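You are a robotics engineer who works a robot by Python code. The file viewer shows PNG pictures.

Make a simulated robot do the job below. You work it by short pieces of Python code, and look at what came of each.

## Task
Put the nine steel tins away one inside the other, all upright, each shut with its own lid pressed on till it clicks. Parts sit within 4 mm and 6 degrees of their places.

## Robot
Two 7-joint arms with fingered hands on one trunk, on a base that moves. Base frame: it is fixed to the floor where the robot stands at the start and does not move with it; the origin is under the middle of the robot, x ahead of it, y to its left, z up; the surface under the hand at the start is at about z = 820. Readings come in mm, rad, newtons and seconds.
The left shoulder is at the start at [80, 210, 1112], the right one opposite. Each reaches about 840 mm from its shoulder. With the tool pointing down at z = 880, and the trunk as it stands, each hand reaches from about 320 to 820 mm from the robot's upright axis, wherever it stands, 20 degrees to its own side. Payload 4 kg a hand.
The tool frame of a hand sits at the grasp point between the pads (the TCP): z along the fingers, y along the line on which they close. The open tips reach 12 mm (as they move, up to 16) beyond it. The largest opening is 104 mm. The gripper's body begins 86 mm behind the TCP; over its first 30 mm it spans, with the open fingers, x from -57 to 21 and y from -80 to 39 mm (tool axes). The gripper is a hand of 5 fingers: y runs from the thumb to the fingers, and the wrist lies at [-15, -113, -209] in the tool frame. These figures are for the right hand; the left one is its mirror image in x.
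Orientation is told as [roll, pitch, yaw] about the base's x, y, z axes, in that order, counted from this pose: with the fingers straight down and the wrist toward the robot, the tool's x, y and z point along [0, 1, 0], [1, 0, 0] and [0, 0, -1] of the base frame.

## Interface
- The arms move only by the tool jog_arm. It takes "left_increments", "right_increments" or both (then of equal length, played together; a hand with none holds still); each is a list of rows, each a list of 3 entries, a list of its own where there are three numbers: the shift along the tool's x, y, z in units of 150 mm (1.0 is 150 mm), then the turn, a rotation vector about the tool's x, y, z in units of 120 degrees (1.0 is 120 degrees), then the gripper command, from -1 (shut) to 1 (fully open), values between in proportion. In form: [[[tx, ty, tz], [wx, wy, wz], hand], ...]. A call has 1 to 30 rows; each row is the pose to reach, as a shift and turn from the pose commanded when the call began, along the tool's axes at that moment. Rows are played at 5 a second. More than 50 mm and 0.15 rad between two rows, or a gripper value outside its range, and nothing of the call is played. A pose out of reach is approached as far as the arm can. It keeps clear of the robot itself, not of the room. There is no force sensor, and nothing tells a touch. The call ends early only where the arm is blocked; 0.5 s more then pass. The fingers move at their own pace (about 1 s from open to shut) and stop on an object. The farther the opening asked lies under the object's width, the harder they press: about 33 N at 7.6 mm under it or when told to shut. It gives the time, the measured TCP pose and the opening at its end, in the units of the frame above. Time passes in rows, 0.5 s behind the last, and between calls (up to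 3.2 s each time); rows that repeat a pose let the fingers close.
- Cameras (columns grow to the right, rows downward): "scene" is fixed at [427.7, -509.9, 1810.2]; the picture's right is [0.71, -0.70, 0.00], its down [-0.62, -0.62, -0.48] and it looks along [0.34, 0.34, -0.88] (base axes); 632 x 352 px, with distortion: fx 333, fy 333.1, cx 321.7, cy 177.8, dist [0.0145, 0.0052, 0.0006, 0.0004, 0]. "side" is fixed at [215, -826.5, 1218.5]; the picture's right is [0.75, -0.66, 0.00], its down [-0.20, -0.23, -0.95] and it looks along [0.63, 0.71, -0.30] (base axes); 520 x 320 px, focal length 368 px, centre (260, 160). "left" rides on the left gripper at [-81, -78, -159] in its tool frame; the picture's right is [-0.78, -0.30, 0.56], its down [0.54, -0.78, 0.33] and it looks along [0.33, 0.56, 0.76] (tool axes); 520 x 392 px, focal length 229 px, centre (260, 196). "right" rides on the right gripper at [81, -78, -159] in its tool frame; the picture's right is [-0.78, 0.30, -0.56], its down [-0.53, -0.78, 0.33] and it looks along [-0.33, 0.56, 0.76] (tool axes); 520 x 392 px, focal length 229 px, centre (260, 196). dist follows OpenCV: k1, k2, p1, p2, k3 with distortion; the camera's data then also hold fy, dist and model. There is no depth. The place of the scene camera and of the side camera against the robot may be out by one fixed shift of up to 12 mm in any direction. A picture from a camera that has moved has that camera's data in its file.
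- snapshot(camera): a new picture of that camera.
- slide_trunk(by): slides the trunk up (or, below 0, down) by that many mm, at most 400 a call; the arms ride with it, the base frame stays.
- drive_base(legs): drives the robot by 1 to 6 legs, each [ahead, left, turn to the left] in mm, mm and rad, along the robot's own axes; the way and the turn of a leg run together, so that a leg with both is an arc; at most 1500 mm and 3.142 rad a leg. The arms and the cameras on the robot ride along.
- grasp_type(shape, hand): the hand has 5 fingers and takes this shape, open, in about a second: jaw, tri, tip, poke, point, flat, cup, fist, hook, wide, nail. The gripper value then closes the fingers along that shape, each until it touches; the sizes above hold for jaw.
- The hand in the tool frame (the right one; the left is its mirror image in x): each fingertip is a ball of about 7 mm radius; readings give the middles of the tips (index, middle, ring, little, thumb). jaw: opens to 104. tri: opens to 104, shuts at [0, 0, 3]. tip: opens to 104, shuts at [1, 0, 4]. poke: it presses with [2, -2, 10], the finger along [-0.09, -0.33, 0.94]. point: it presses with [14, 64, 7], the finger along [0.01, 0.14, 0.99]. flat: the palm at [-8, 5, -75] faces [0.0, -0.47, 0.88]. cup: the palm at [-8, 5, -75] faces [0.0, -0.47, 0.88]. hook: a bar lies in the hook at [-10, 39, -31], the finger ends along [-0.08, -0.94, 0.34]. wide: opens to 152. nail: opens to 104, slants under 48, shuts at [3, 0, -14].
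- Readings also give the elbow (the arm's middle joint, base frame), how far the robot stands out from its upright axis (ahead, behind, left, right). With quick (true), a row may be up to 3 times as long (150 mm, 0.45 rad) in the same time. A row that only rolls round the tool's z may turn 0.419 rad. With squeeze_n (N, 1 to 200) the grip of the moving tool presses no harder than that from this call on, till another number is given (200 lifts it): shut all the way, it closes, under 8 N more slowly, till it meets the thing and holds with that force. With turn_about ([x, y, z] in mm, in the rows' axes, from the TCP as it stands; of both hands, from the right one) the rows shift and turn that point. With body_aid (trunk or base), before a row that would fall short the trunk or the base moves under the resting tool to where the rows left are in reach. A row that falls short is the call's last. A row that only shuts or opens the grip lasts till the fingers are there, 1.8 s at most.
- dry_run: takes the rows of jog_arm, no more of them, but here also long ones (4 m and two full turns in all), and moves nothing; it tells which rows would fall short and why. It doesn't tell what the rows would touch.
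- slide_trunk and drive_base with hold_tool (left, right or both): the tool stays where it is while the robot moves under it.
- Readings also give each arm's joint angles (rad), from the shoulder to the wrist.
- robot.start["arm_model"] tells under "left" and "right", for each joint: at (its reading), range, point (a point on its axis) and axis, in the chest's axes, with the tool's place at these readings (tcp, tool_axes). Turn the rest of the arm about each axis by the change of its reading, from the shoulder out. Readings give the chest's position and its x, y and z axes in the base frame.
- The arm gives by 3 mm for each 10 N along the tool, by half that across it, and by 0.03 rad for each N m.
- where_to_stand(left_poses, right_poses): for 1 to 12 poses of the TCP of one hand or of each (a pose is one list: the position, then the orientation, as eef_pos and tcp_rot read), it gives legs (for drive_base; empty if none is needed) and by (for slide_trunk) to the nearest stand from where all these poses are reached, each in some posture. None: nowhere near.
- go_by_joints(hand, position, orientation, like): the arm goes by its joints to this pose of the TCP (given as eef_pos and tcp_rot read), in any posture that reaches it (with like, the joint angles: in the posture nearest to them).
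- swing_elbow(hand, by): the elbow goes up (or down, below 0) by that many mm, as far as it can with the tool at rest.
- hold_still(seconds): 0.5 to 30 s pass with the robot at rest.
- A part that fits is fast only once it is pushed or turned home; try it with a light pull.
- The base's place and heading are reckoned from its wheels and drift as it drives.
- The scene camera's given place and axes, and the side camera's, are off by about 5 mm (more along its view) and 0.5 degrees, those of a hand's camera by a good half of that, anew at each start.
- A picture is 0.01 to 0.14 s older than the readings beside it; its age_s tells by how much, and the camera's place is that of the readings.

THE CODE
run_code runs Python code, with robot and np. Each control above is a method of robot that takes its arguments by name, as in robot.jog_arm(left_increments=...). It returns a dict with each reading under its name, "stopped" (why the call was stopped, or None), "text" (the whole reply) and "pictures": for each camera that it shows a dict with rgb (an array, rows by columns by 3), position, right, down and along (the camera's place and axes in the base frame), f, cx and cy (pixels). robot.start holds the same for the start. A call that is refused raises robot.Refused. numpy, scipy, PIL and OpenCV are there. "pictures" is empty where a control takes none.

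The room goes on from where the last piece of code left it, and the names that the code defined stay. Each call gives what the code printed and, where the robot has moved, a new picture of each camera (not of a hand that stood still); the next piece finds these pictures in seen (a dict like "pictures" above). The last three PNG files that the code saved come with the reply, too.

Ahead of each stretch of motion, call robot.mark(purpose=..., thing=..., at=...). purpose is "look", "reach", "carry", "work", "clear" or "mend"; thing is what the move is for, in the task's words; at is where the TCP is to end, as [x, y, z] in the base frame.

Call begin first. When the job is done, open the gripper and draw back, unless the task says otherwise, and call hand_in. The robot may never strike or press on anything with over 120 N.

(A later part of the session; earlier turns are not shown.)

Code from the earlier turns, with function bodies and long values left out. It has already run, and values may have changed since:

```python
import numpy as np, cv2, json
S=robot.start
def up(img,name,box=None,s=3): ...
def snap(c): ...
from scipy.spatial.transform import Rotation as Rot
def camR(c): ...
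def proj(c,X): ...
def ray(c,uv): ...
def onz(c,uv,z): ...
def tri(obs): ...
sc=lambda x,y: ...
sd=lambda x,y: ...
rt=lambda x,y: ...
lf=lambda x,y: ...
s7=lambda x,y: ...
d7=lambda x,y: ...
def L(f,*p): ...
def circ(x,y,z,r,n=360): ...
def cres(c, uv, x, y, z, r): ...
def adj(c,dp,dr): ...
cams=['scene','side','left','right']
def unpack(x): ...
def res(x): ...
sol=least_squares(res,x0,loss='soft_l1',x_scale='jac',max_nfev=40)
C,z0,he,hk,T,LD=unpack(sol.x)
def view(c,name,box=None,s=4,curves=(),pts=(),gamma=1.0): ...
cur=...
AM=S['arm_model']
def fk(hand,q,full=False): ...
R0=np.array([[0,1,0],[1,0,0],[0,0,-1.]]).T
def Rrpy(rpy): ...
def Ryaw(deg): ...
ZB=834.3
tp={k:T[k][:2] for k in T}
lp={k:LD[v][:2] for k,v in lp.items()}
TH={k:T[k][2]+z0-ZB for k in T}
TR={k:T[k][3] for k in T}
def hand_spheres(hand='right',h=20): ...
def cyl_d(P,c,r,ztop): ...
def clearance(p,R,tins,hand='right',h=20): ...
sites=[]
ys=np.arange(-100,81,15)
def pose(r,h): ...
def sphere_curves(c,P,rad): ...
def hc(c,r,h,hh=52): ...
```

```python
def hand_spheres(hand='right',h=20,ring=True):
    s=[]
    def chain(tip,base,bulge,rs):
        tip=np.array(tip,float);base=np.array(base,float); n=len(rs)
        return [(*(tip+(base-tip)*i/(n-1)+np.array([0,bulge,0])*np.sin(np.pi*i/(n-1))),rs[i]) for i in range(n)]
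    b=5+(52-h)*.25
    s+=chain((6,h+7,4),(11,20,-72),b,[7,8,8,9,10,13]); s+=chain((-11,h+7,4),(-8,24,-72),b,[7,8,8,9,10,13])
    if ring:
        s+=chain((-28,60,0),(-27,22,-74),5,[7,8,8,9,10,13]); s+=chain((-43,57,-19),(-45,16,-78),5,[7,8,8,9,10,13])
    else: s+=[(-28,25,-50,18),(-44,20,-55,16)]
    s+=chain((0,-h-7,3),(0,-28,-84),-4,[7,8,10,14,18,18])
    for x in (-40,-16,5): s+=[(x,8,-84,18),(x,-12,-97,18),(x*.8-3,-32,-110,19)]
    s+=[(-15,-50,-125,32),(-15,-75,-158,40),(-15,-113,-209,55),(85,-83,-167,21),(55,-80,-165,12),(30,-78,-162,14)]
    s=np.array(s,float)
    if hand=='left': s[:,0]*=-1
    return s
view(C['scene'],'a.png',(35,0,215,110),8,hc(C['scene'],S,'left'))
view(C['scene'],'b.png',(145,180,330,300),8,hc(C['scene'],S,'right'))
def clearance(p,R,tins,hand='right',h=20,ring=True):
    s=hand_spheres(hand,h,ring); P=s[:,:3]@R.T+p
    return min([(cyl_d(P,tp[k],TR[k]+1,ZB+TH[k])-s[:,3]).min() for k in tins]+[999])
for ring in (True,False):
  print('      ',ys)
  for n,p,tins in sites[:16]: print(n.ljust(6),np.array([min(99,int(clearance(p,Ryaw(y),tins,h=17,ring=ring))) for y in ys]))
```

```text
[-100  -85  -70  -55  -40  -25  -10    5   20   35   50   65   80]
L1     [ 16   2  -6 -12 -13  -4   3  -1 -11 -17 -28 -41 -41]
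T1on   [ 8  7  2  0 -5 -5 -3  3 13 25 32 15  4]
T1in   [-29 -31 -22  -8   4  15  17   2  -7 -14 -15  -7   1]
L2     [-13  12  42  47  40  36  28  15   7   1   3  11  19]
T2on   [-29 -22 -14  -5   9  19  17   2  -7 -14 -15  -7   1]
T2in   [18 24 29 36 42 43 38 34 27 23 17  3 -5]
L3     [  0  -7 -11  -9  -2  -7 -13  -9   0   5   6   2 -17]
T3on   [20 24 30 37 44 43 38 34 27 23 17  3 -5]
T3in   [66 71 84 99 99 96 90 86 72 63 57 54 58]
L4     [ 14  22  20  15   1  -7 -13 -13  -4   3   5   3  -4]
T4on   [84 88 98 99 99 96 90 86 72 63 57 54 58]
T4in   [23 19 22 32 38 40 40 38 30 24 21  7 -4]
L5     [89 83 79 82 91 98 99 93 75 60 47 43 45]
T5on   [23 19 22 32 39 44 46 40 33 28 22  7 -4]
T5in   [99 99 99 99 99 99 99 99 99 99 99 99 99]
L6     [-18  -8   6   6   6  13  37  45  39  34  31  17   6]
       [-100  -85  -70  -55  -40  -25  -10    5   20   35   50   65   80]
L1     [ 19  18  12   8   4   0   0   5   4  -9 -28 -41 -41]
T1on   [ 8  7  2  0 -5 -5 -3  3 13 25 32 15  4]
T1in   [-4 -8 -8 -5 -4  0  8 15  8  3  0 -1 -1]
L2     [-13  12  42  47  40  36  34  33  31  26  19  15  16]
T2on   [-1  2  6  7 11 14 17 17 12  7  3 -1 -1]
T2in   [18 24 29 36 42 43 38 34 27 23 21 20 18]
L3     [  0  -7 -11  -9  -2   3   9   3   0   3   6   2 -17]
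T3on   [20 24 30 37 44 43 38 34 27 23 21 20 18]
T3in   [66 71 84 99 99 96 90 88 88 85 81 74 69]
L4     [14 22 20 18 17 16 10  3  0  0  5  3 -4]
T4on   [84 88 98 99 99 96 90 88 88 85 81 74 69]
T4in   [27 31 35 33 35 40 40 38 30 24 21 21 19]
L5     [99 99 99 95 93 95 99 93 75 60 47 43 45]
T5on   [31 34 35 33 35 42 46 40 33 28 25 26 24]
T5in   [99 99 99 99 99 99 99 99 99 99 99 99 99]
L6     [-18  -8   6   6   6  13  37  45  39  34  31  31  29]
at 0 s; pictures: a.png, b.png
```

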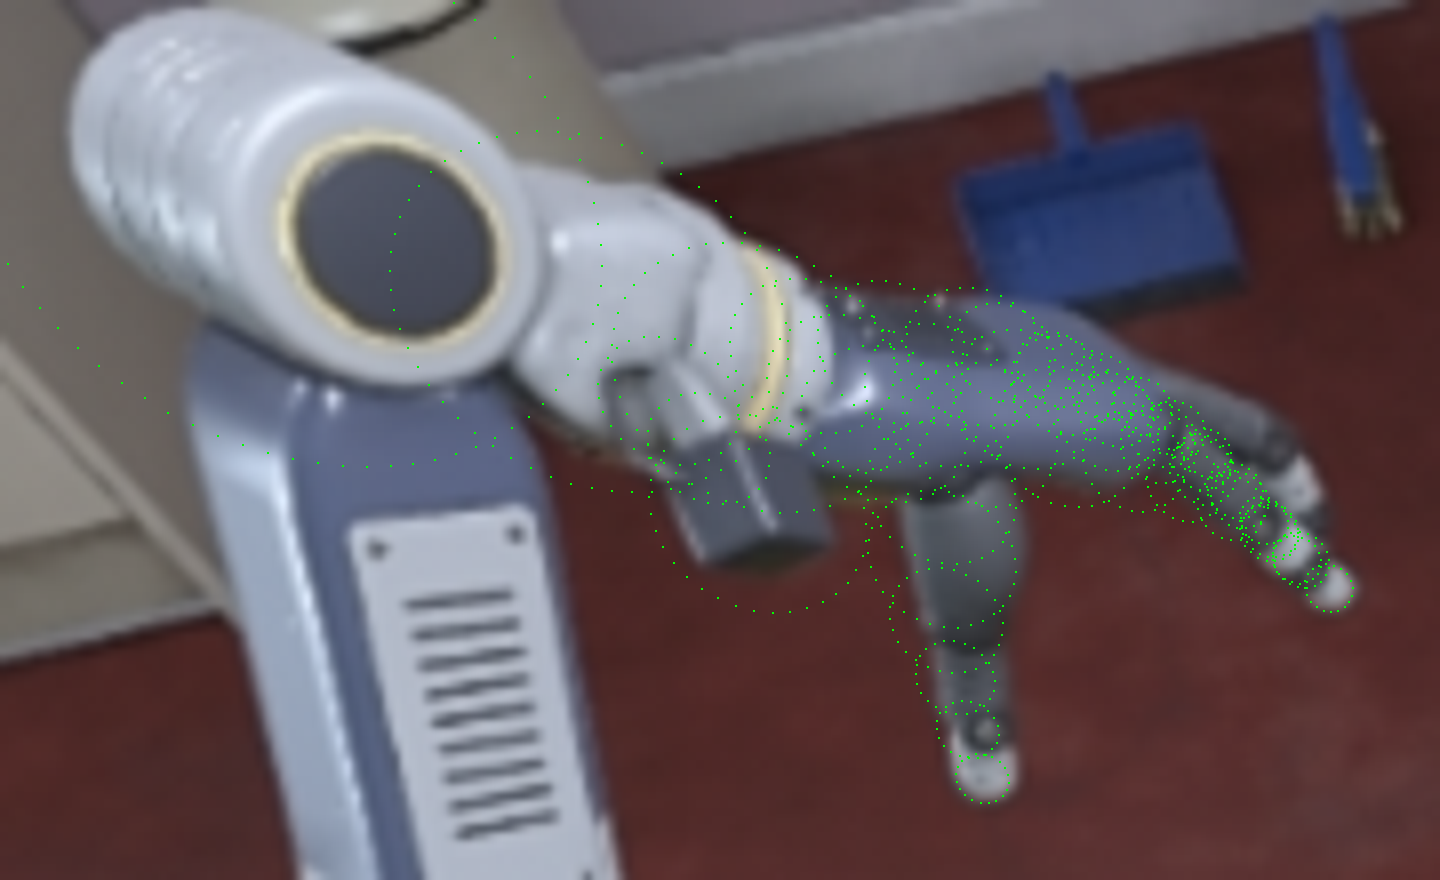

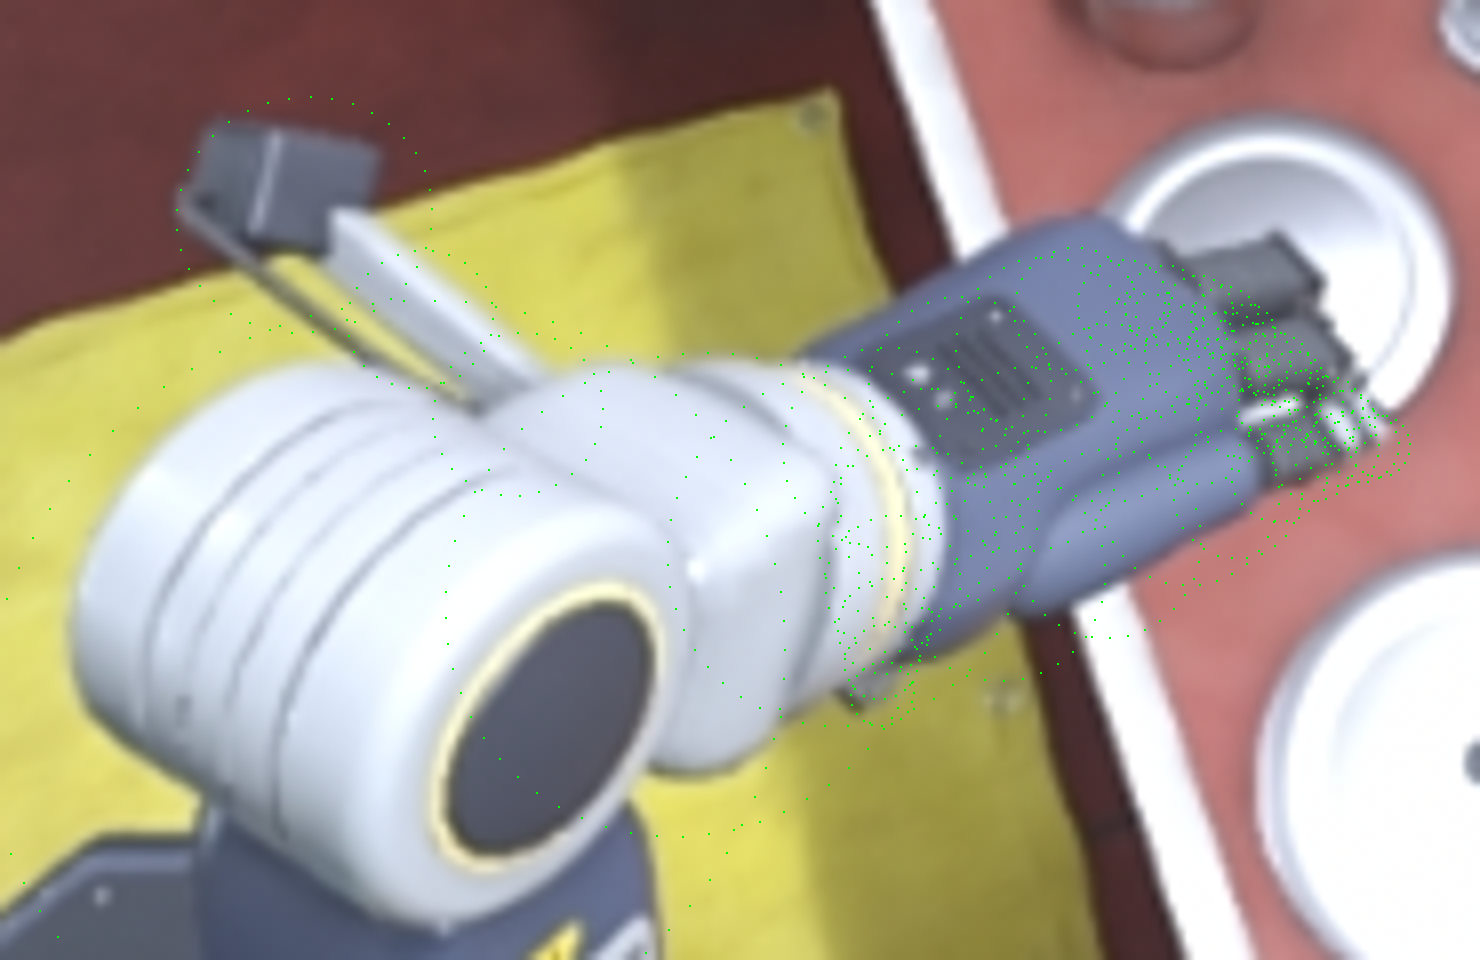

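```python
ys=np.arange(-150,121,15)
for hand in ('right','left'):
 for ring in (True,False):
  print(hand,ring); print('      ',ys)
  for n,p,tins in sites[:16]:
    if n in('L1','T1on','T1in','L2','T2on','T2in','L3','L4','L6'): print(n.ljust(6),np.array([min(99,int(clearance(p,Ryaw(y),tins,hand,h=17,ring=ring))) for y in ys]))
import matplotlib; matplotlib.use('Agg'); import matplotlib.pyplot as plt
fig,ax=plt.subplots(figsize=(12,10))
for k in tp: ax.add_patch(plt.Circle((-tp[k][1],tp[k][0]),TR[k],fill=True,alpha=.3)); ax.text(-tp[k][1],tp[k][0],f'{k} h{TH[k]:.0f}',ha='center')
for k in lp: ax.add_patch(plt.Circle((-lp[k][1],lp[k][0]),TR['T'+k[1]]+3.5,fill=False)); ax.text(-lp[k][1],lp[k][0],k,ha='center')
tc=np.array([[796,400],[421,-468],[950,-695],[1317,169],[796,400]]); ax.plot(-tc[:,1],tc[:,0]); ax.set_aspect(1); ax.grid(); ax.set_xlabel('-y'); fig.savefig('a.png')
```

```text
right True
       [-150 -135 -120 -105  -90  -75  -60  -45  -30  -15    0   15   30   45   60   75   90  105  120]
L1     [ 16  21  22  19   6  -4 -10 -13  -8   2   2  -9 -15 -22 -38 -41 -41 -41 -27]
T1on   [-10  -2   6   8   7   3   1  -4  -6  -4   0  10  21  33  20   7   0   0   8]
T1in   [ -4  -1 -16 -28 -31 -28 -14  -1  11  17   7  -5 -11 -16 -11   0   2   3   0]
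L2     [-13 -13 -13 -13   2  32  48  42  37  33  19   9   3   1   8  18  21  20   7]
T2on   [  0   0 -16 -28 -26 -14 -11   3  20  17   7  -5 -11 -16 -11   0   2   3   1]
T2in   [ 13  12  13  16  22  27  34  41  44  39  35  29  24  21   7  -3  -9 -11  -4]
L3     [-13   1  10   4  -5 -10 -10  -5  -6 -12 -11  -2   4   7   5 -10 -29 -41 -41]
L4     [  6   9  28  15  18  21  19   5  -5 -11 -14  -8   2   5   4   0 -14 -21 -21]
L6     [-15 -20 -21 -20 -12   2   6   6   8  29  46  42  35  32  21   9   3  -1   1]
right False
       [-150 -135 -120 -105  -90  -75  -60  -45  -30  -15    0   15   30   45   60   75   90  105  120]
L1     [ 16  21  22  19  20  14   9   7   1   0   3   5  -2 -22 -38 -41 -41 -41 -27]
T1on   [ 8  3  3  8  7  3  1 -4 -6 -4  0 10 21 33 20  7  0  0  8]
T1in   [-4 -1 -2 -3 -7 -9 -7 -4 -2  5 16 10  4  1  0 -2  0  3  0]
L2     [-13 -13 -13 -13   2  32  48  42  37  35  34  32  27  21  16  15  19  20   7]
T2on   [ 0  0 -1 -2  0  6  6  9 13 17 17 14  9  5  0 -2  0  3  1]
T2in   [13 12 13 16 22 27 34 41 44 39 35 29 24 21 21 19 14  8  3]
L3     [-13   1  10   4  -5 -10 -10  -5   0  11   4   1   1   7   5 -10 -29 -41 -41]
L4     [  6   9  28  15  18  21  19  19  16  12   6   0   0   3   4   0 -14 -21 -21]
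L6     [-15 -20 -21 -20 -12   2   6   6   8  29  46  42  35  32  31  29  26  21  14]
left True
       [-150 -135 -120 -105  -90  -75  -60  -45  -30  -15    0   15   30   45   60   75   90  105  120]
L1     [  0 -10 -14  -9  -2   0  -3 -15 -18 -12  -3 -13 -13 -13 -13 -30 -41 -41 -41]
T1on   [27 34 36 34 39 35 25 13  3 -3 -5 -5  0  2  4  4  6  0 -9]
T1in   [-29 -22  -7   0   2   3   0 -10 -16 -11  -5   6   4   1   0   2   7  14  21]
L2     [-31 -19  -1  17  21  19  13   3   1   7  13  26  35  32  22  25  17 -11 -13]
T2on   [-29 -22  -7   0   3   3   0 -10 -16 -11  -5   6   9   5   5   7  11  18  25]
T2in   [ 24  18  14  12  12  14  12  10   9   6   1  -9 -11  -6   1  14  22  26  33]
L3     [  5   7   4  -3 -12 -12  -6  -9 -11  -6   1   9  13   0 -13 -13 -13 -20 -37]
L4     [  2   5   3   0 -11 -14  -9  -2  10  19  23  29  34  21   6   6   6  -7 -19]
L6     [  6  -9 -19 -21 -21 -17  -5  11  17  17  14   4  -1   1   7  18  31  34  40]
left False
       [-150 -135 -120 -105  -90  -75  -60  -45  -30  -15    0   15   30   45   60   75   90  105  120]
L1     [  0   2   8   6   3  -2  -4   0   6  11  12 -13 -13 -13 -13 -30 -41 -41 -41]
T1on   [27 34 38 43 41 35 25 13  3 -3 -5 -5  0  2  4  4  4  2  0]
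T1in   [-20 -16  -7   0   2   1  -2   0   5  11  15  10   4   1   0   2   7  14  10]
L2     [-31 -19  -1  17  21  17  15  18  25  30  33  34  35  32  22  25  17 -11 -13]
T2on   [-7 -5 -2  0  3  1 -2  0  5 11 15 14  9  5  5  7 11 18 21]
T2in   [24 18 14 12 12 14 12 10  9  3  2  5 12 17 20 21 22 26 33]
L3     [  5   6   1   1   5   2  -3  -9 -11  -6   1   9  13   0 -13 -13 -13 -20 -37]
L4     [  2   5   1   0   1   8  13  17  18  19  23  29  34  21   6   6   6  -7 -19]
L6     [  6  -9 -19 -21 -21 -17  -5  11  17  15  12  13  19  25  29  32  31  34  40]
Traceback (most recent call last):
  File "code11", line 7, in <module>
    import matplotlib; matplotlib.use('Agg'); import matplotlib.pyplot as plt
    ^^^^^^^^^^^^^^^^^
ModuleNotFoundError: No module named 'matplotlib'
at 0 s; pictures: none, as the robot has not moved
```

```python
robot.mark(purpose='reach',thing='lid of the smallest tin',at=[962,-10,855])
r=robot.grasp_type(shape='tri',hand='right'); print(r['text'])
def fixcam(c,name):
    i=cams.index(name); return adj(c,sol.x[6*i:6*i+3]+(sol.x[24:27] if i<2 else 0),sol.x[6*i+3:6*i+6])
view(fixcam(snap('scene'),'scene'),'a.png',(195,180,330,270),8)
view(fixcam(snap('side'),'side'),'b.png',(110,0,240,70),8,gamma=.6)
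```

```text
time_s: 0.9
left_eef_pos: [592.6, 157.2, 1206.1]
left_tcp_rot: [0.002, 0.003, 0.001]
left_width: 103.8
left_shape: jaw
left_fingertips: [[-6.3, 58.3, 3.3], [10.5, 59.4, 4.2], [27.9, 59.3, -0.4], [43.5, 56.9, -19.0], [0.1, -59.2, 1.9]]
left_joint angles: [-0.339, 1.749, 0.396, 1.04, -0.623, -2.014, -0.218]
left_elbow: [359.8, 102.4, 1146.9]
right_eef_pos: [503.8, -313.8, 1198.1]
right_tcp_rot: [0.001, 0.002, 0.0]
right_width: 102.2
right_shape: tri
right_fingertips: [[8.0, 58.1, 2.3], [-9.0, 58.8, 4.3], [-24.8, -7.9, -49.9], [-36.0, -10.3, -56.0], [-0.3, -59.0, 2.3]]
right_joint angles: [0.833, 1.754, -0.562, 1.363, 1.178, -2.012, 0.354]
right_elbow: [272.1, -437.2, 1149.9]
trunk travel left (down, up): [-487.0, 353.0]
robot x, y, heading: [-0.8, -0.2, -0.002]
stands out: [668.0, 270.0, 292.0, 511.0]
chest position: [1.9, -0.3, 1114.4]
chest axes: [[1.0, 0.0, -0.0017], [0.0, 1.0, 0.0007], [0.0017, -0.0007, 1.0]]
at 1 s; pictures: scene, side, a.png, b.png
```

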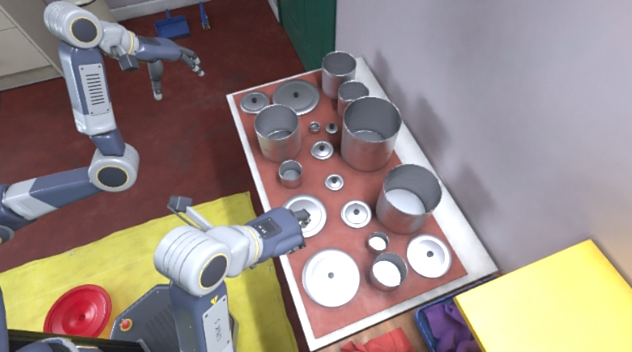

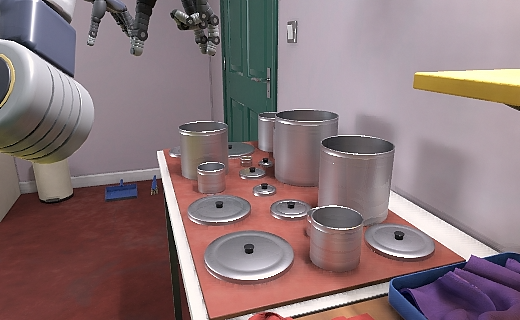

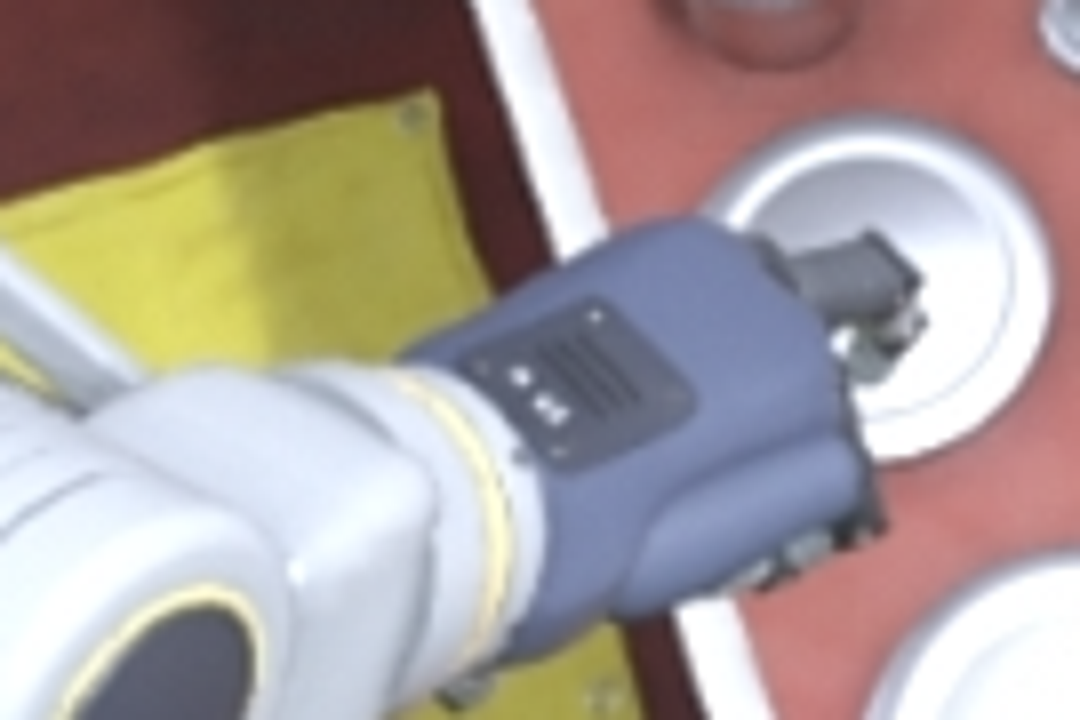

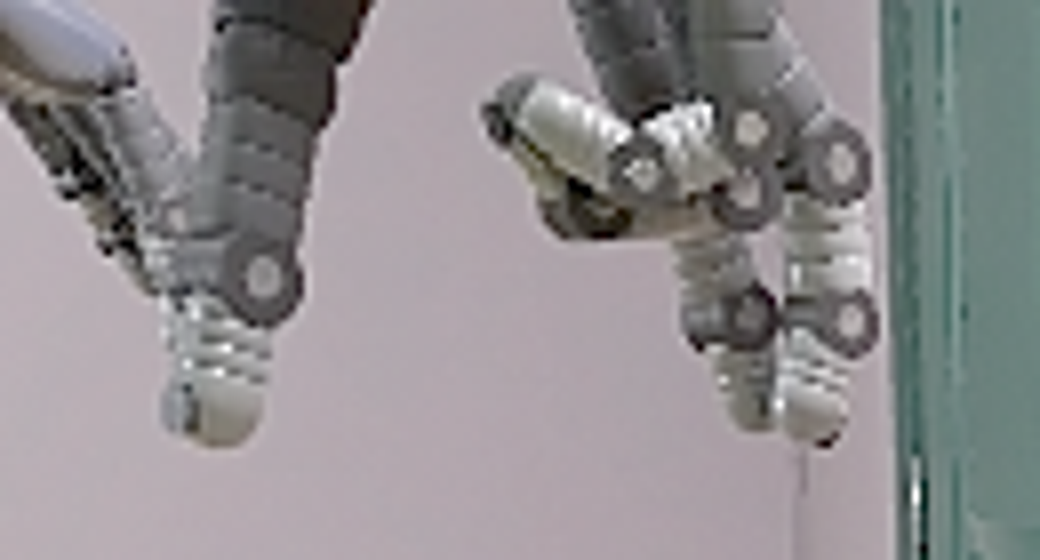

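```python
def hand_spheres(hand='right',h=17,ring=False):
    s=[]
    def poly(pts,rs,n=3):
        pts=np.array(pts,float); o=[]
        for i in range(len(pts)-1):
            for t in np.arange(n)/n: o.append((*(pts[i]*(1-t)+pts[i+1]*t),rs[i]*(1-t)+rs[i+1]*t))
        return o+[(*pts[-1],rs[-1])]
    k=h/52
    s+=poly([(8,h+7,3),(9,h+18-11*k,-13),(10,36+14*k,-38),(12,23,-74)],[7,8,9,12],2)
    s+=poly([(-9,h+7,4),(-9,h+19-5*k,-12),(-8,40+25*k,-38),(-8,27,-76)],[7,8,9,12],2)
    s+=poly([(-25,-8,-50),(-26,10,-36),(-27,35,-38),(-27,24,-76)],[7,8,9,12],2)
    s+=poly([(-36,-10,-56),(-40,5,-44),(-43,28,-48),(-45,18,-80)],[7,8,9,12],2)
    s+=poly([(0,-h-7,3),(0,-h-12+8*k,-18),(0,-30-17*k,-45),(0,-28,-84)],[7,9,12,19],2)
    for x in (-40,-16,6): s+=[(x,10,-86,18),(x,-10,-98,18),(x*.8-3,-32,-111,19)]
    s+=[(-15,-50,-125,32),(-15,-75,-158,40),(-15,-113,-209,55),(85,-83,-167,21),(55,-80,-165,12),(30,-78,-162,14)]
    s=np.array(s,float)
    if hand=='left': s[:,0]*=-1
    return s
def Rt(yaw,tx=0,ty=0): return Ryaw(yaw)@Rot.from_rotvec(np.radians([tx,ty,0])).as_matrix()
def clr(p,R,tins,hand='right',h=16,detail=False):
    s=hand_spheres(hand,h); P=s[:,:3]@R.T+p; o=[]
    for k in tins:
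        d=cyl_d(P,tp[k],TR[k]+1,ZB+TH[k])-s[:,3]; i=d.argmin(); o.append((round(d[i],1),k,tuple(s[i,:3].round().astype(int).tolist())))
    o.sort(); return o[:3] if detail else (o[0][0] if o else 999)
SD={n:(p,t) for n,p,t in sites}
for n,hand,yl in (('L1','right',range(-50,31,10)),('T1on','right',range(20,61,10)),('T1in','right',range(-20,21,10)),('L3','right',range(-30,61,10)),('L4','right',range(-70,0,15))):
    p,t=SD[n]
    for y in yl:
        best=max((clr(p,Rt(y,tx,ty),t,hand)-.3*abs(tx)-.1*abs(ty),tx,ty) for tx in (-6,-3,0,3,6) for ty in range(-12,13,3))
        print(n,y,[(float(a),b,c) for a,b,c in clr(p,Rt(y),t,hand,detail=True)[:2]],'| best tilt',best[1:],clr(p,Rt(y,*best[1:]),t,hand))
```

```text
L1 -50 [(7.9, 'T1', (0, -24, -8)), (10.1, 'T9', (-43, 28, -48))] | best tilt (0, 0) 7.9
L1 -40 [(6.1, 'T9', (-43, 28, -48)), (7.4, 'T1', (0, -24, -8))] | best tilt (0, -3) 7.4
L1 -30 [(4.2, 'T9', (-43, 28, -48)), (8.1, 'T1', (0, -24, -8))] | best tilt (0, -6) 7.8
L1 -20 [(4.1, 'T9', (-45, 18, -80)), (9.9, 'T1', (0, -24, -8))] | best tilt (0, -6) 8.3
L1 -10 [(4.3, 'T9', (-45, 18, -80)), (8.7, 'T5', (-8, 48, -38))] | best tilt (-3, -3) 9.4
L1 0 [(4.4, 'T5', (-8, 48, -38)), (5.7, 'T9', (-40, 10, -86))] | best tilt (-6, -3) 8.2
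L1 10 [(2.5, 'T5', (-8, 48, -38)), (6.0, 'T9', (-40, -10, -98))] | best tilt (-6, -3) 6.9
L1 20 [(3.0, 'T5', (-8, 48, -38)), (5.1, 'T9', (-40, -10, -98))] | best tilt (-6, -3) 7.7
L1 30 [(-2.6, 'T9', (-15, -75, -158)), (6.0, 'T5', (-8, 48, -38))] | best tilt (-3, -6) 10.2
T1on 20 [(13.7, 'T7', (-15, -50, -125)), (54.4, 'T9', (-40, -10, -98))] | best tilt (6, 9) 35.6
T1on 30 [(21.7, 'T7', (-15, -50, -125)), (50.8, 'T5', (-43, 28, -48))] | best tilt (6, 6) 38.5
T1on 40 [(30.1, 'T7', (-15, -50, -125)), (44.8, 'T9', (-15, -75, -158))] | best tilt (6, 3) 38.8
T1on 50 [(32.3, 'T9', (-15, -75, -158)), (35.3, 'T7', (2, -32, -111))] | best tilt (6, 0) 38.1
T1on 60 [(21.0, 'T9', (-15, -75, -158)), (40.5, 'T7', (6, -10, -98))] | best tilt (6, -3) 36.7
T1in -20 [(0.1, 'T4', (-40, 5, -44)), (13.4, 'T8', (10, 40, -38))] | best tilt (0, -12) 9.4
T1in -10 [(4.1, 'T4', (-38, -2, -50)), (11.8, 'T8', (10, 40, -38))] | best tilt (0, -9) 9.9
T1in 0 [(7.9, 'T4', (-38, -2, -50)), (8.2, 'T8', (-8, 48, -38))] | best tilt (-6, -9) 10.7
T1in 10 [(5.5, 'T8', (-8, 48, -38)), (11.5, 'T4', (-36, -10, -56))] | best tilt (-6, -3) 9.5
T1in 20 [(4.9, 'T8', (-8, 48, -38)), (6.7, 'T4', (0, -35, -45))] | best tilt (-6, -12) 11.3
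L3 -30 [(0.8, 'T7', (-15, -75, -158)), (8.2, 'T9', (-8, 48, -38))] | best tilt (-3, 12) 7.9
L3 -20 [(7.5, 'T7', (-15, -75, -158)), (10.6, 'T9', (-8, 48, -38))] | best tilt (0, 3) 9.5
L3 -10 [(10.0, 'T9', (-43, 28, -48)), (16.7, 'T7', (-15, -75, -158))] | best tilt (-6, 3) 13.6
L3 0 [(6.3, 'T9', (-43, 28, -48)), (24.6, 'T7', (85, -83, -167))] | best tilt (0, -6) 9.8
L3 10 [(4.9, 'T9', (-43, 28, -48)), (24.6, 'T7', (85, -83, -167))] | best tilt (-3, -6) 10.2
L3 20 [(4.8, 'T9', (-45, 18, -80)), (24.6, 'T7', (85, -83, -167))] | best tilt (3, -9) 12.4
L3 30 [(5.3, 'T9', (-45, 18, -80)), (26.3, 'T7', (85, -83, -167))] | best tilt (6, -9) 16.4
L3 40 [(6.8, 'T9', (-40, 10, -86)), (35.4, 'T7', (85, -83, -167))] | best tilt (-6, -9) 21.0
L3 50 [(6.5, 'T9', (-40, -10, -98)), (46.1, 'T7', (12, 23, -74))] | best tilt (0, -12) 27.6
L3 60 [(5.9, 'T9', (-35, -32, -111)), (42.4, 'T7', (12, 23, -74))] | best tilt (0, -12) 26.5
L4 -70 [(15.4, 'T8', (10, 40, -38)), (42.3, 'T9', (85, -83, -167))] | best tilt (-6, 12) 24.0
L4 -55 [(12.7, 'T8', (-8, 48, -38)), (69.8, 'T9', (85, -83, -167))] | best tilt (-6, 12) 19.7
L4 -40 [(7.3, 'T8', (-8, 48, -38)), (96.3, 'T4', (-44, 23, -64))] | best tilt (-6, 0) 11.5
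L4 -25 [(6.6, 'T8', (-8, 48, -38)), (99.4, 'T4', (-40, 10, -86))] | best tilt (-6, -12) 13.5
L4 -10 [(10.8, 'T8', (-8, 48, -38)), (101.2, 'T4', (-40, -10, -98))] | best tilt (-6, -12) 19.1
at 1 s; pictures: none, as the robot has not moved
```

```python
RG=np.array(AM['right']['range'])
def rodr(a,t):
    K=np.array([[0,-a[2],a[1]],[a[2],0,-a[0]],[-a[1],a[0],0]]); return np.eye(3)+np.sin(t)*K+(1-np.cos(t))*K@K
_M={h:(np.array(AM[h]['point']),np.array([np.array(a)/np.linalg.norm(a) for a in AM[h]['axis']]),np.array(AM[h]['at']),np.array(AM[h]['tcp']),np.array(AM[h]['tool_axes']).T) for h in AM}
def fk(hand,q,full=False):
    Pm,Am,at,tcp,Ta=_M[hand]; R=np.eye(3); t=np.zeros(3); pts=[]; axs=[]
    for i in range(7):
        pts.append(R@Pm[i]+t); axs.append(R@Am[i]); Ri=rodr(Am[i],q[i]-at[i]); t=t+R@(Pm[i]-Ri@Pm[i]); R=R@Ri
    return (R@tcp+t,R@Ta,np.array(pts),np.array(axs)) if full else (R@tcp+t,R@Ta)
def ik(hand,p,R,q0,n=80):
    q=np.array(q0,float); mid=RG.mean(1); hw=(RG[:,1]-RG[:,0])/2
    for it in range(n):
        P,Rq,pts,axs=fk(hand,q,True)
        E=R@Rq.T; w=cv2.Rodrigues(E)[0].ravel()
        e=np.r_[(p-P)/300,w]; J=np.r_[(np.cross(axs,P-pts)/300).T,axs.T]
        Ji=J.T@np.linalg.inv(J@J.T+1e-3*np.eye(6)); u=(q-mid)/hw
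        dq=Ji@e+(np.eye(7)-Ji@J)@(-.25*u**5)*(it<n-10)
        q=np.clip(q+dq*min(1,.4/np.abs(dq).max()),RG[:,0],RG[:,1])
    P,Rq,pts,axs=fk(hand,q,True)
    return q,np.linalg.norm(P-p)+300*np.linalg.norm(cv2.Rodrigues(R@Rq.T)[0]),np.minimum(q-RG[:,0],RG[:,1]-q),pts
def key(n,yaw,dz=0): return (n+('+' if dz else ''),SD[n][0]+[0,0,dz],yaw)
KP=[key('L1',-15),key('T1on',30),key('T1in',0),key('L2',-20),key('L3',-10),key('T3on',-10),key('T3in',-45),key('L4',-60),key('T4in',5),key('L5',25),key('T5in',15),key('T5in',15,140),key('L6',-15),key('T6in',0),key('T6in',0,160),key('L7',-25),key('T7on',0,160),key('T7in',-35),key('T7in',-35,180),key('L8',-50),key('T8in',-15,200),key('L9',20)]
def evalstand(x,y,th,zc,verbose=False):
    Rb=rodr(np.array([0,0,1.]),np.radians(th)); o=[]
    for n,p,yaw in KP:
        q,e,m,pts=ik('right',Rb.T@(p-[x,y,zc]),Rb.T@Ryaw(yaw),[.5,1.3,-.6,1.4,.8,-1.2,.3],40)
        o.append(m.min() if e<2 else -e/100)
        if verbose: print(n.ljust(6),q.round(2),round(e,1),'margin',m.min().round(2),'j',m.argmin()+1,'elbow',(Rb@pts[3]+[x,y,zc]).round())
    return np.array(o)
import time; t0=time.time()
for st in [(400,176,0,1250),(400,176,0,1310),(430,150,0,1310),(348,149,15,1280),(470,140,-10,1310),(390,130,15,1310)]:
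    o=evalstand(*st); print(st,round(o.min(),2),[(KP[i][0],round(float(o[i]),2)) for i in o.argsort()[:5]])
print(time.time()-t0)
```

```text
(400, 176, 0, 1250) 0.18 [('T3on', 0.18), ('T6in', 0.21), ('T7on+', 0.31), ('T6in+', 0.33), ('L7', 0.34)]
(400, 176, 0, 1310) 0.18 [('L6', 0.18), ('T6in+', 0.27), ('T7on+', 0.28), ('T3on', 0.34), ('T6in', 0.39)]
(430, 150, 0, 1310) 0.22 [('T6in+', 0.22), ('T7on+', 0.23), ('T3on', 0.28), ('T6in', 0.34), ('T7in+', 0.39)]
(348, 149, 15, 1280) 0.26 [('T3on', 0.26), ('T6in+', 0.29), ('T7on+', 0.31), ('T7in+', 0.31), ('T6in', 0.34)]
code14:18: RuntimeWarning: divide by zero encountered in scalar divide
  q=np.clip(q+dq*min(1,.4/np.abs(dq).max()),RG[:,0],RG[:,1])
(470, 140, -10, 1310) 0.25 [('T6in+', 0.25), ('T7on+', 0.26), ('T3on', 0.28), ('T6in', 0.33), ('L7', 0.4)]
(390, 130, 15, 1310) 0.17 [('T6in+', 0.17), ('T7on+', 0.18), ('T7in+', 0.23), ('T3on', 0.26), ('T6in', 0.3)]
3.7623629570007324
at 1 s; pictures: none, as the robot has not moved
```

```python
evalstand(405,160,0,1280,True); print(); evalstand(360,135,10,1280,True)
w=robot.where_to_stand(right_poses=[[*p,0,0,np.radians(y)] for n,p,y in KP if n in('L1','T1on','T1in','T3on','L5','T5in+','L6','T6in','L7','T7on+','L8','T8in+')]); print(w['text'])
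```

```text
L1     [ 0.57  0.5  -1.04  1.43 -0.01 -1.22  0.79] 0.0 margin 0.79 j 6 elbow [ 589. -137. 1011.]
T1on   [ 0.79  0.45 -1.1   1.58  0.52 -1.14 -0.18] 0.0 margin 0.87 j 6 elbow [ 556. -148. 1004.]
T1in   [ 1.28  0.45 -0.15  1.34  0.64 -1.49 -1.09] 0.0 margin 0.51 j 6 elbow [ 513. -159. 1000.]
L2     [ 1.04 -0.13 -0.57  1.89  0.02 -1.14 -0.15] 0.0 margin 0.68 j 4 elbow [446.  -7. 983.]
L3     [ 0.98  0.04 -1.02  1.77 -0.11 -1.17  0.24] 0.0 margin 0.79 j 4 elbow [470. -61. 978.]
T3on   [ 0.81 -0.59 -0.48  2.33 -0.08 -1.16 -0.31] 0.0 margin 0.24 j 4 elbow [ 352.   77. 1039.]
T3in   [ 1.21  0.43  0.03  1.5   0.26 -1.35 -0.44] 0.0 margin 0.66 j 1 elbow [ 522. -150.  998.]
L4     [ 1.08  0.03 -0.49  1.77 -0.28 -1.22  0.48] 0.0 margin 0.79 j 1 elbow [471. -45. 978.]
T4in   [ 0.39  0.94 -0.94  1.05  0.51 -1.08  0.35] 0.0 margin 0.93 j 6 elbow [ 695. -154. 1092.]
L5     [-0.05  0.57 -1.14  1.41  0.07 -1.18  0.8 ] 0.0 margin 0.82 j 6 elbow [ 639.  -60. 1022.]
T5in   [ 0.03  1.15 -0.89  0.63  0.65 -0.94  0.23] 0.0 margin 0.59 j 4 elbow [ 751.  -72. 1144.]
T5in+  [ 0.06  1.37 -0.89  0.73  0.75 -1.22  0.25] 0.0 margin 0.69 j 4 elbow [ 773.  -82. 1208.]
L6     [ 1.22  0.92 -0.43  0.57  0.84 -1.   -0.91] 0.0 margin 0.53 j 4 elbow [ 553. -267. 1082.]
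T6in   [ 0.91  0.14 -1.44  2.22 -0.19 -1.68  0.49] 0.0 margin 0.32 j 6 elbow [492. -92. 981.]
T6in+  [ 0.71  1.78 -1.35  2.27  1.23 -1.61  1.57] 0.0 margin 0.3 j 4 elbow [ 694. -255. 1338.]
L7     [ 1.01 -0.57 -0.02  2.17  0.36 -1.06 -0.65] 0.0 margin 0.4 j 4 elbow [ 387.  102. 1037.]
T7on+  [ 0.71  1.82 -1.28  2.25  1.3  -1.63  1.54] 0.0 margin 0.32 j 4 elbow [ 691. -255. 1348.]
T7in   [ 1.17  0.75 -0.65  1.45  0.37 -1.41  0.16] 0.0 margin 0.6 j 6 elbow [ 548. -232. 1049.]
T7in+  [ 1.31  1.37 -0.92  1.42  0.91 -1.59  0.44] 0.0 margin 0.42 j 6 elbow [ 542. -336. 1208.]
L8     [ 1.1  -0.08  0.36  1.86  0.38 -1.25 -0.6 ] 0.0 margin 0.71 j 4 elbow [471.  -9. 980.]
T8in+  [ 0.94  1.63 -1.12  1.47  1.13 -1.55  0.71] 0.0 margin 0.45 j 6 elbow [ 646. -302. 1287.]
L9     [ 0.11  0.73 -1.06  1.16  0.29 -1.    0.56] 0.0 margin 1.0 j 6 elbow [ 672.  -88. 1048.]

L1     [ 0.67  0.52 -0.99  1.39 -0.02 -1.21  0.8 ] 0.0 margin 0.8 j 6 elbow [ 589. -138. 1013.]
T1on   [ 0.88  0.46 -1.03  1.54  0.5  -1.13 -0.18] 0.0 margin 0.87 j 6 elbow [ 556. -150. 1004.]
T1in   [ 1.28  0.44  0.06  1.36  0.56 -1.52 -1.11] 0.0 margin 0.49 j 6 elbow [ 523. -155.  998.]
L2     [ 1.06 -0.1  -0.48  1.87 -0.   -1.14 -0.07] 0.0 margin 0.7 j 4 elbow [437. -27. 981.]
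L3     [ 1.    0.09 -0.92  1.74 -0.11 -1.18  0.3 ] 0.0 margin 0.83 j 4 elbow [472. -79. 978.]
T3on   [ 0.9  -0.54 -0.5   2.31 -0.14 -1.18 -0.19] 0.0 margin 0.26 j 4 elbow [ 342.   48. 1029.]
T3in   [ 1.22  0.43  0.21  1.52  0.2  -1.36 -0.46] 0.0 margin 0.65 j 6 elbow [ 531. -148.  997.]
L4     [ 1.09  0.04 -0.37  1.76 -0.3  -1.23  0.53] 0.0 margin 0.78 j 6 elbow [464. -56. 978.]
T4in   [ 0.51  0.95 -0.89  0.99  0.49 -1.07  0.34] 0.0 margin 0.94 j 6 elbow [ 692. -150. 1094.]
L5     [ 0.09  0.61 -1.12  1.35  0.09 -1.17  0.81] 0.0 margin 0.84 j 6 elbow [ 640.  -61. 1028.]
T5in   [ 0.14  1.18 -0.84  0.52  0.64 -0.91  0.19] 0.0 margin 0.48 j 4 elbow [ 746.  -63. 1152.]
T5in+  [ 0.18  1.39 -0.83  0.63  0.72 -1.19  0.22] 0.0 margin 0.6 j 4 elbow [ 766.  -73. 1212.]
L6     [ 1.33  0.89 -0.27  0.59  0.71 -1.02 -0.91] 0.0 margin 0.54 j 1 elbow [ 558. -263. 1075.]
T6in   [ 0.88  0.19 -1.27  2.18 -0.17 -1.7   0.54] 0.0 margin 0.31 j 6 elbow [ 501. -105.  983.]
T6in+  [ 0.84  1.78 -1.36  2.22  1.22 -1.61  1.56] 0.0 margin 0.34 j 4 elbow [ 692. -255. 1336.]
L7     [ 1.02 -0.58  0.01  2.17  0.3  -1.01 -0.5 ] 0.0 margin 0.4 j 4 elbow [ 355.   78. 1037.]
T7on+  [ 0.85  1.81 -1.3   2.2   1.28 -1.63  1.53] 0.0 margin 0.35 j 2 elbow [ 690. -255. 1345.]
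T7in   [ 1.21  0.72 -0.48  1.44  0.28 -1.43  0.11] 0.0 margin 0.58 j 6 elbow [ 560. -220. 1040.]
T7in+  [ 1.4   1.31 -0.81  1.41  0.79 -1.66  0.41] 0.0 margin 0.35 j 6 elbow [ 557. -332. 1188.]
L8     [ 1.1  -0.11  0.47  1.88  0.37 -1.22 -0.53] 0.0 margin 0.69 j 4 elbow [451. -12. 982.]
T8in+  [ 1.06  1.61 -1.09  1.44  1.09 -1.57  0.7 ] 0.0 margin 0.43 j 6 elbow [ 649. -301. 1280.]
L9     [ 0.23  0.75 -1.01  1.1   0.3  -0.99  0.55] 0.0 margin 1.02 j 6 elbow [ 669.  -86. 1052.]
legs: [[450.0, 75.0, 0.0], [0.0, 0.0, 0.262]]
by: 200.0
at 1 s; pictures: scene, side
```

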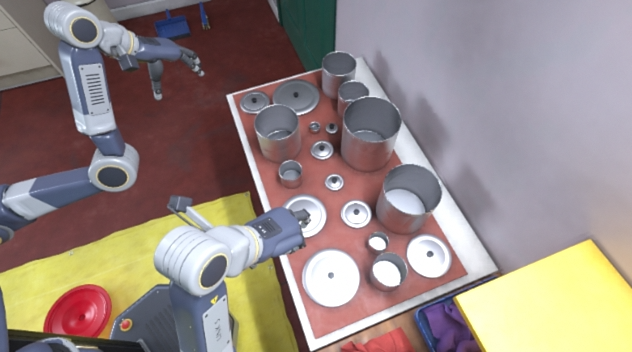

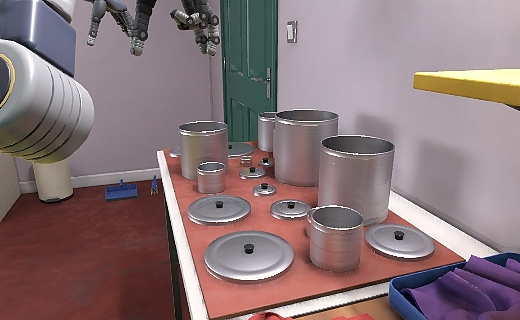

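```python
robot.mark(purpose='reach',thing='lid of the smallest tin',at=[962,-10,857])
r=robot.drive_base(legs=[[400,160,0]]); print(r['text'])
def avg(c,n=4):
    ims=[snap(c) for i in range(n)]; a=dict(ims[-1]); a['rgb']=np.mean([i['rgb'] for i in ims],0).round().astype(np.uint8); return a
B1={c:avg(c) for c in cams}; r1=r
```

```text
time_s: 3.9
left_eef_pos: [992.1, 312.2, 1208.7]
left_tcp_rot: [0.002, 0.0, -0.004]
left_width: 103.8
left_shape: jaw
left_fingertips: [[-6.3, 58.3, 3.3], [10.5, 59.4, 4.2], [27.9, 59.3, -0.4], [43.5, 56.9, -19.0], [0.1, -59.2, 1.9]]
left_joint angles: [-0.339, 1.749, 0.394, 1.042, -0.623, -2.016, -0.22]
left_elbow: [759.3, 257.2, 1147.6]
right_eef_pos: [900.5, -158.4, 1198.2]
right_tcp_rot: [0.004, 0.001, -0.007]
right_width: 102.2
right_shape: tri
right_fingertips: [[8.0, 58.1, 2.3], [-9.0, 58.8, 4.3], [-24.9, -6.7, -55.0], [-36.3, -8.8, -61.8], [-0.5, -59.6, 1.8]]
right_joint angles: [0.834, 1.756, -0.56, 1.363, 1.178, -2.012, 0.354]
right_elbow: [671.2, -282.2, 1150.3]
trunk travel left (down, up): [-487.0, 353.0]
robot x, y, heading: [400.5, 156.8, -0.004]
stands out: [667.0, 270.0, 291.0, 511.0]
chest position: [401.6, 158.0, 1114.3]
chest axes: [[1.0, -0.0051, -0.0009], [0.0051, 1.0, 0.001], [0.0009, -0.001, 1.0]]
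at 4 s; pictures: scene, right, left, side
```

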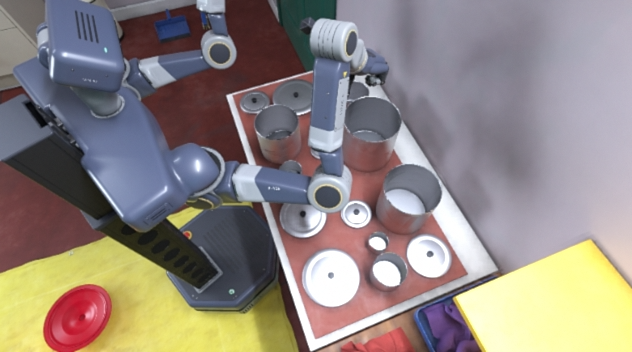

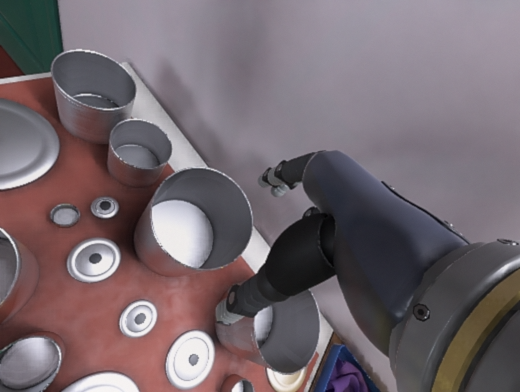

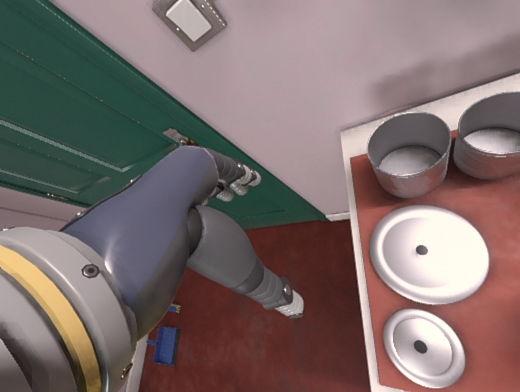

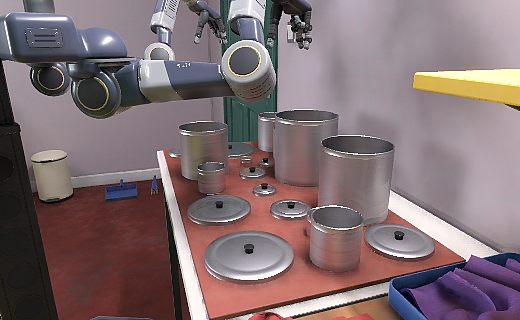

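```python
from scipy.ndimage import map_coordinates, gaussian_filter
view(B1['right'],'a.png',(0,40,330,392),4,cur)
view(B1['left'],'b.png',(330,80,520,392),4,cur)
view(fixcam(B1['side'],'side'),'c.png',(190,0,340,70),8,[(cu,0) for cu in sphere_curves(fixcam(B1['side'],'side'),np.r_[np.array(r1['right_fingertips'])@pose(r1,'right')[1].T+pose(r1,'right')[0],np.array(r1['left_fingertips'])@pose(r1,'left')[1].T+pose(r1,'left')[0]],[7]*10)])
```

```text
at 4 s; pictures: a.png, b.png, c.png
```

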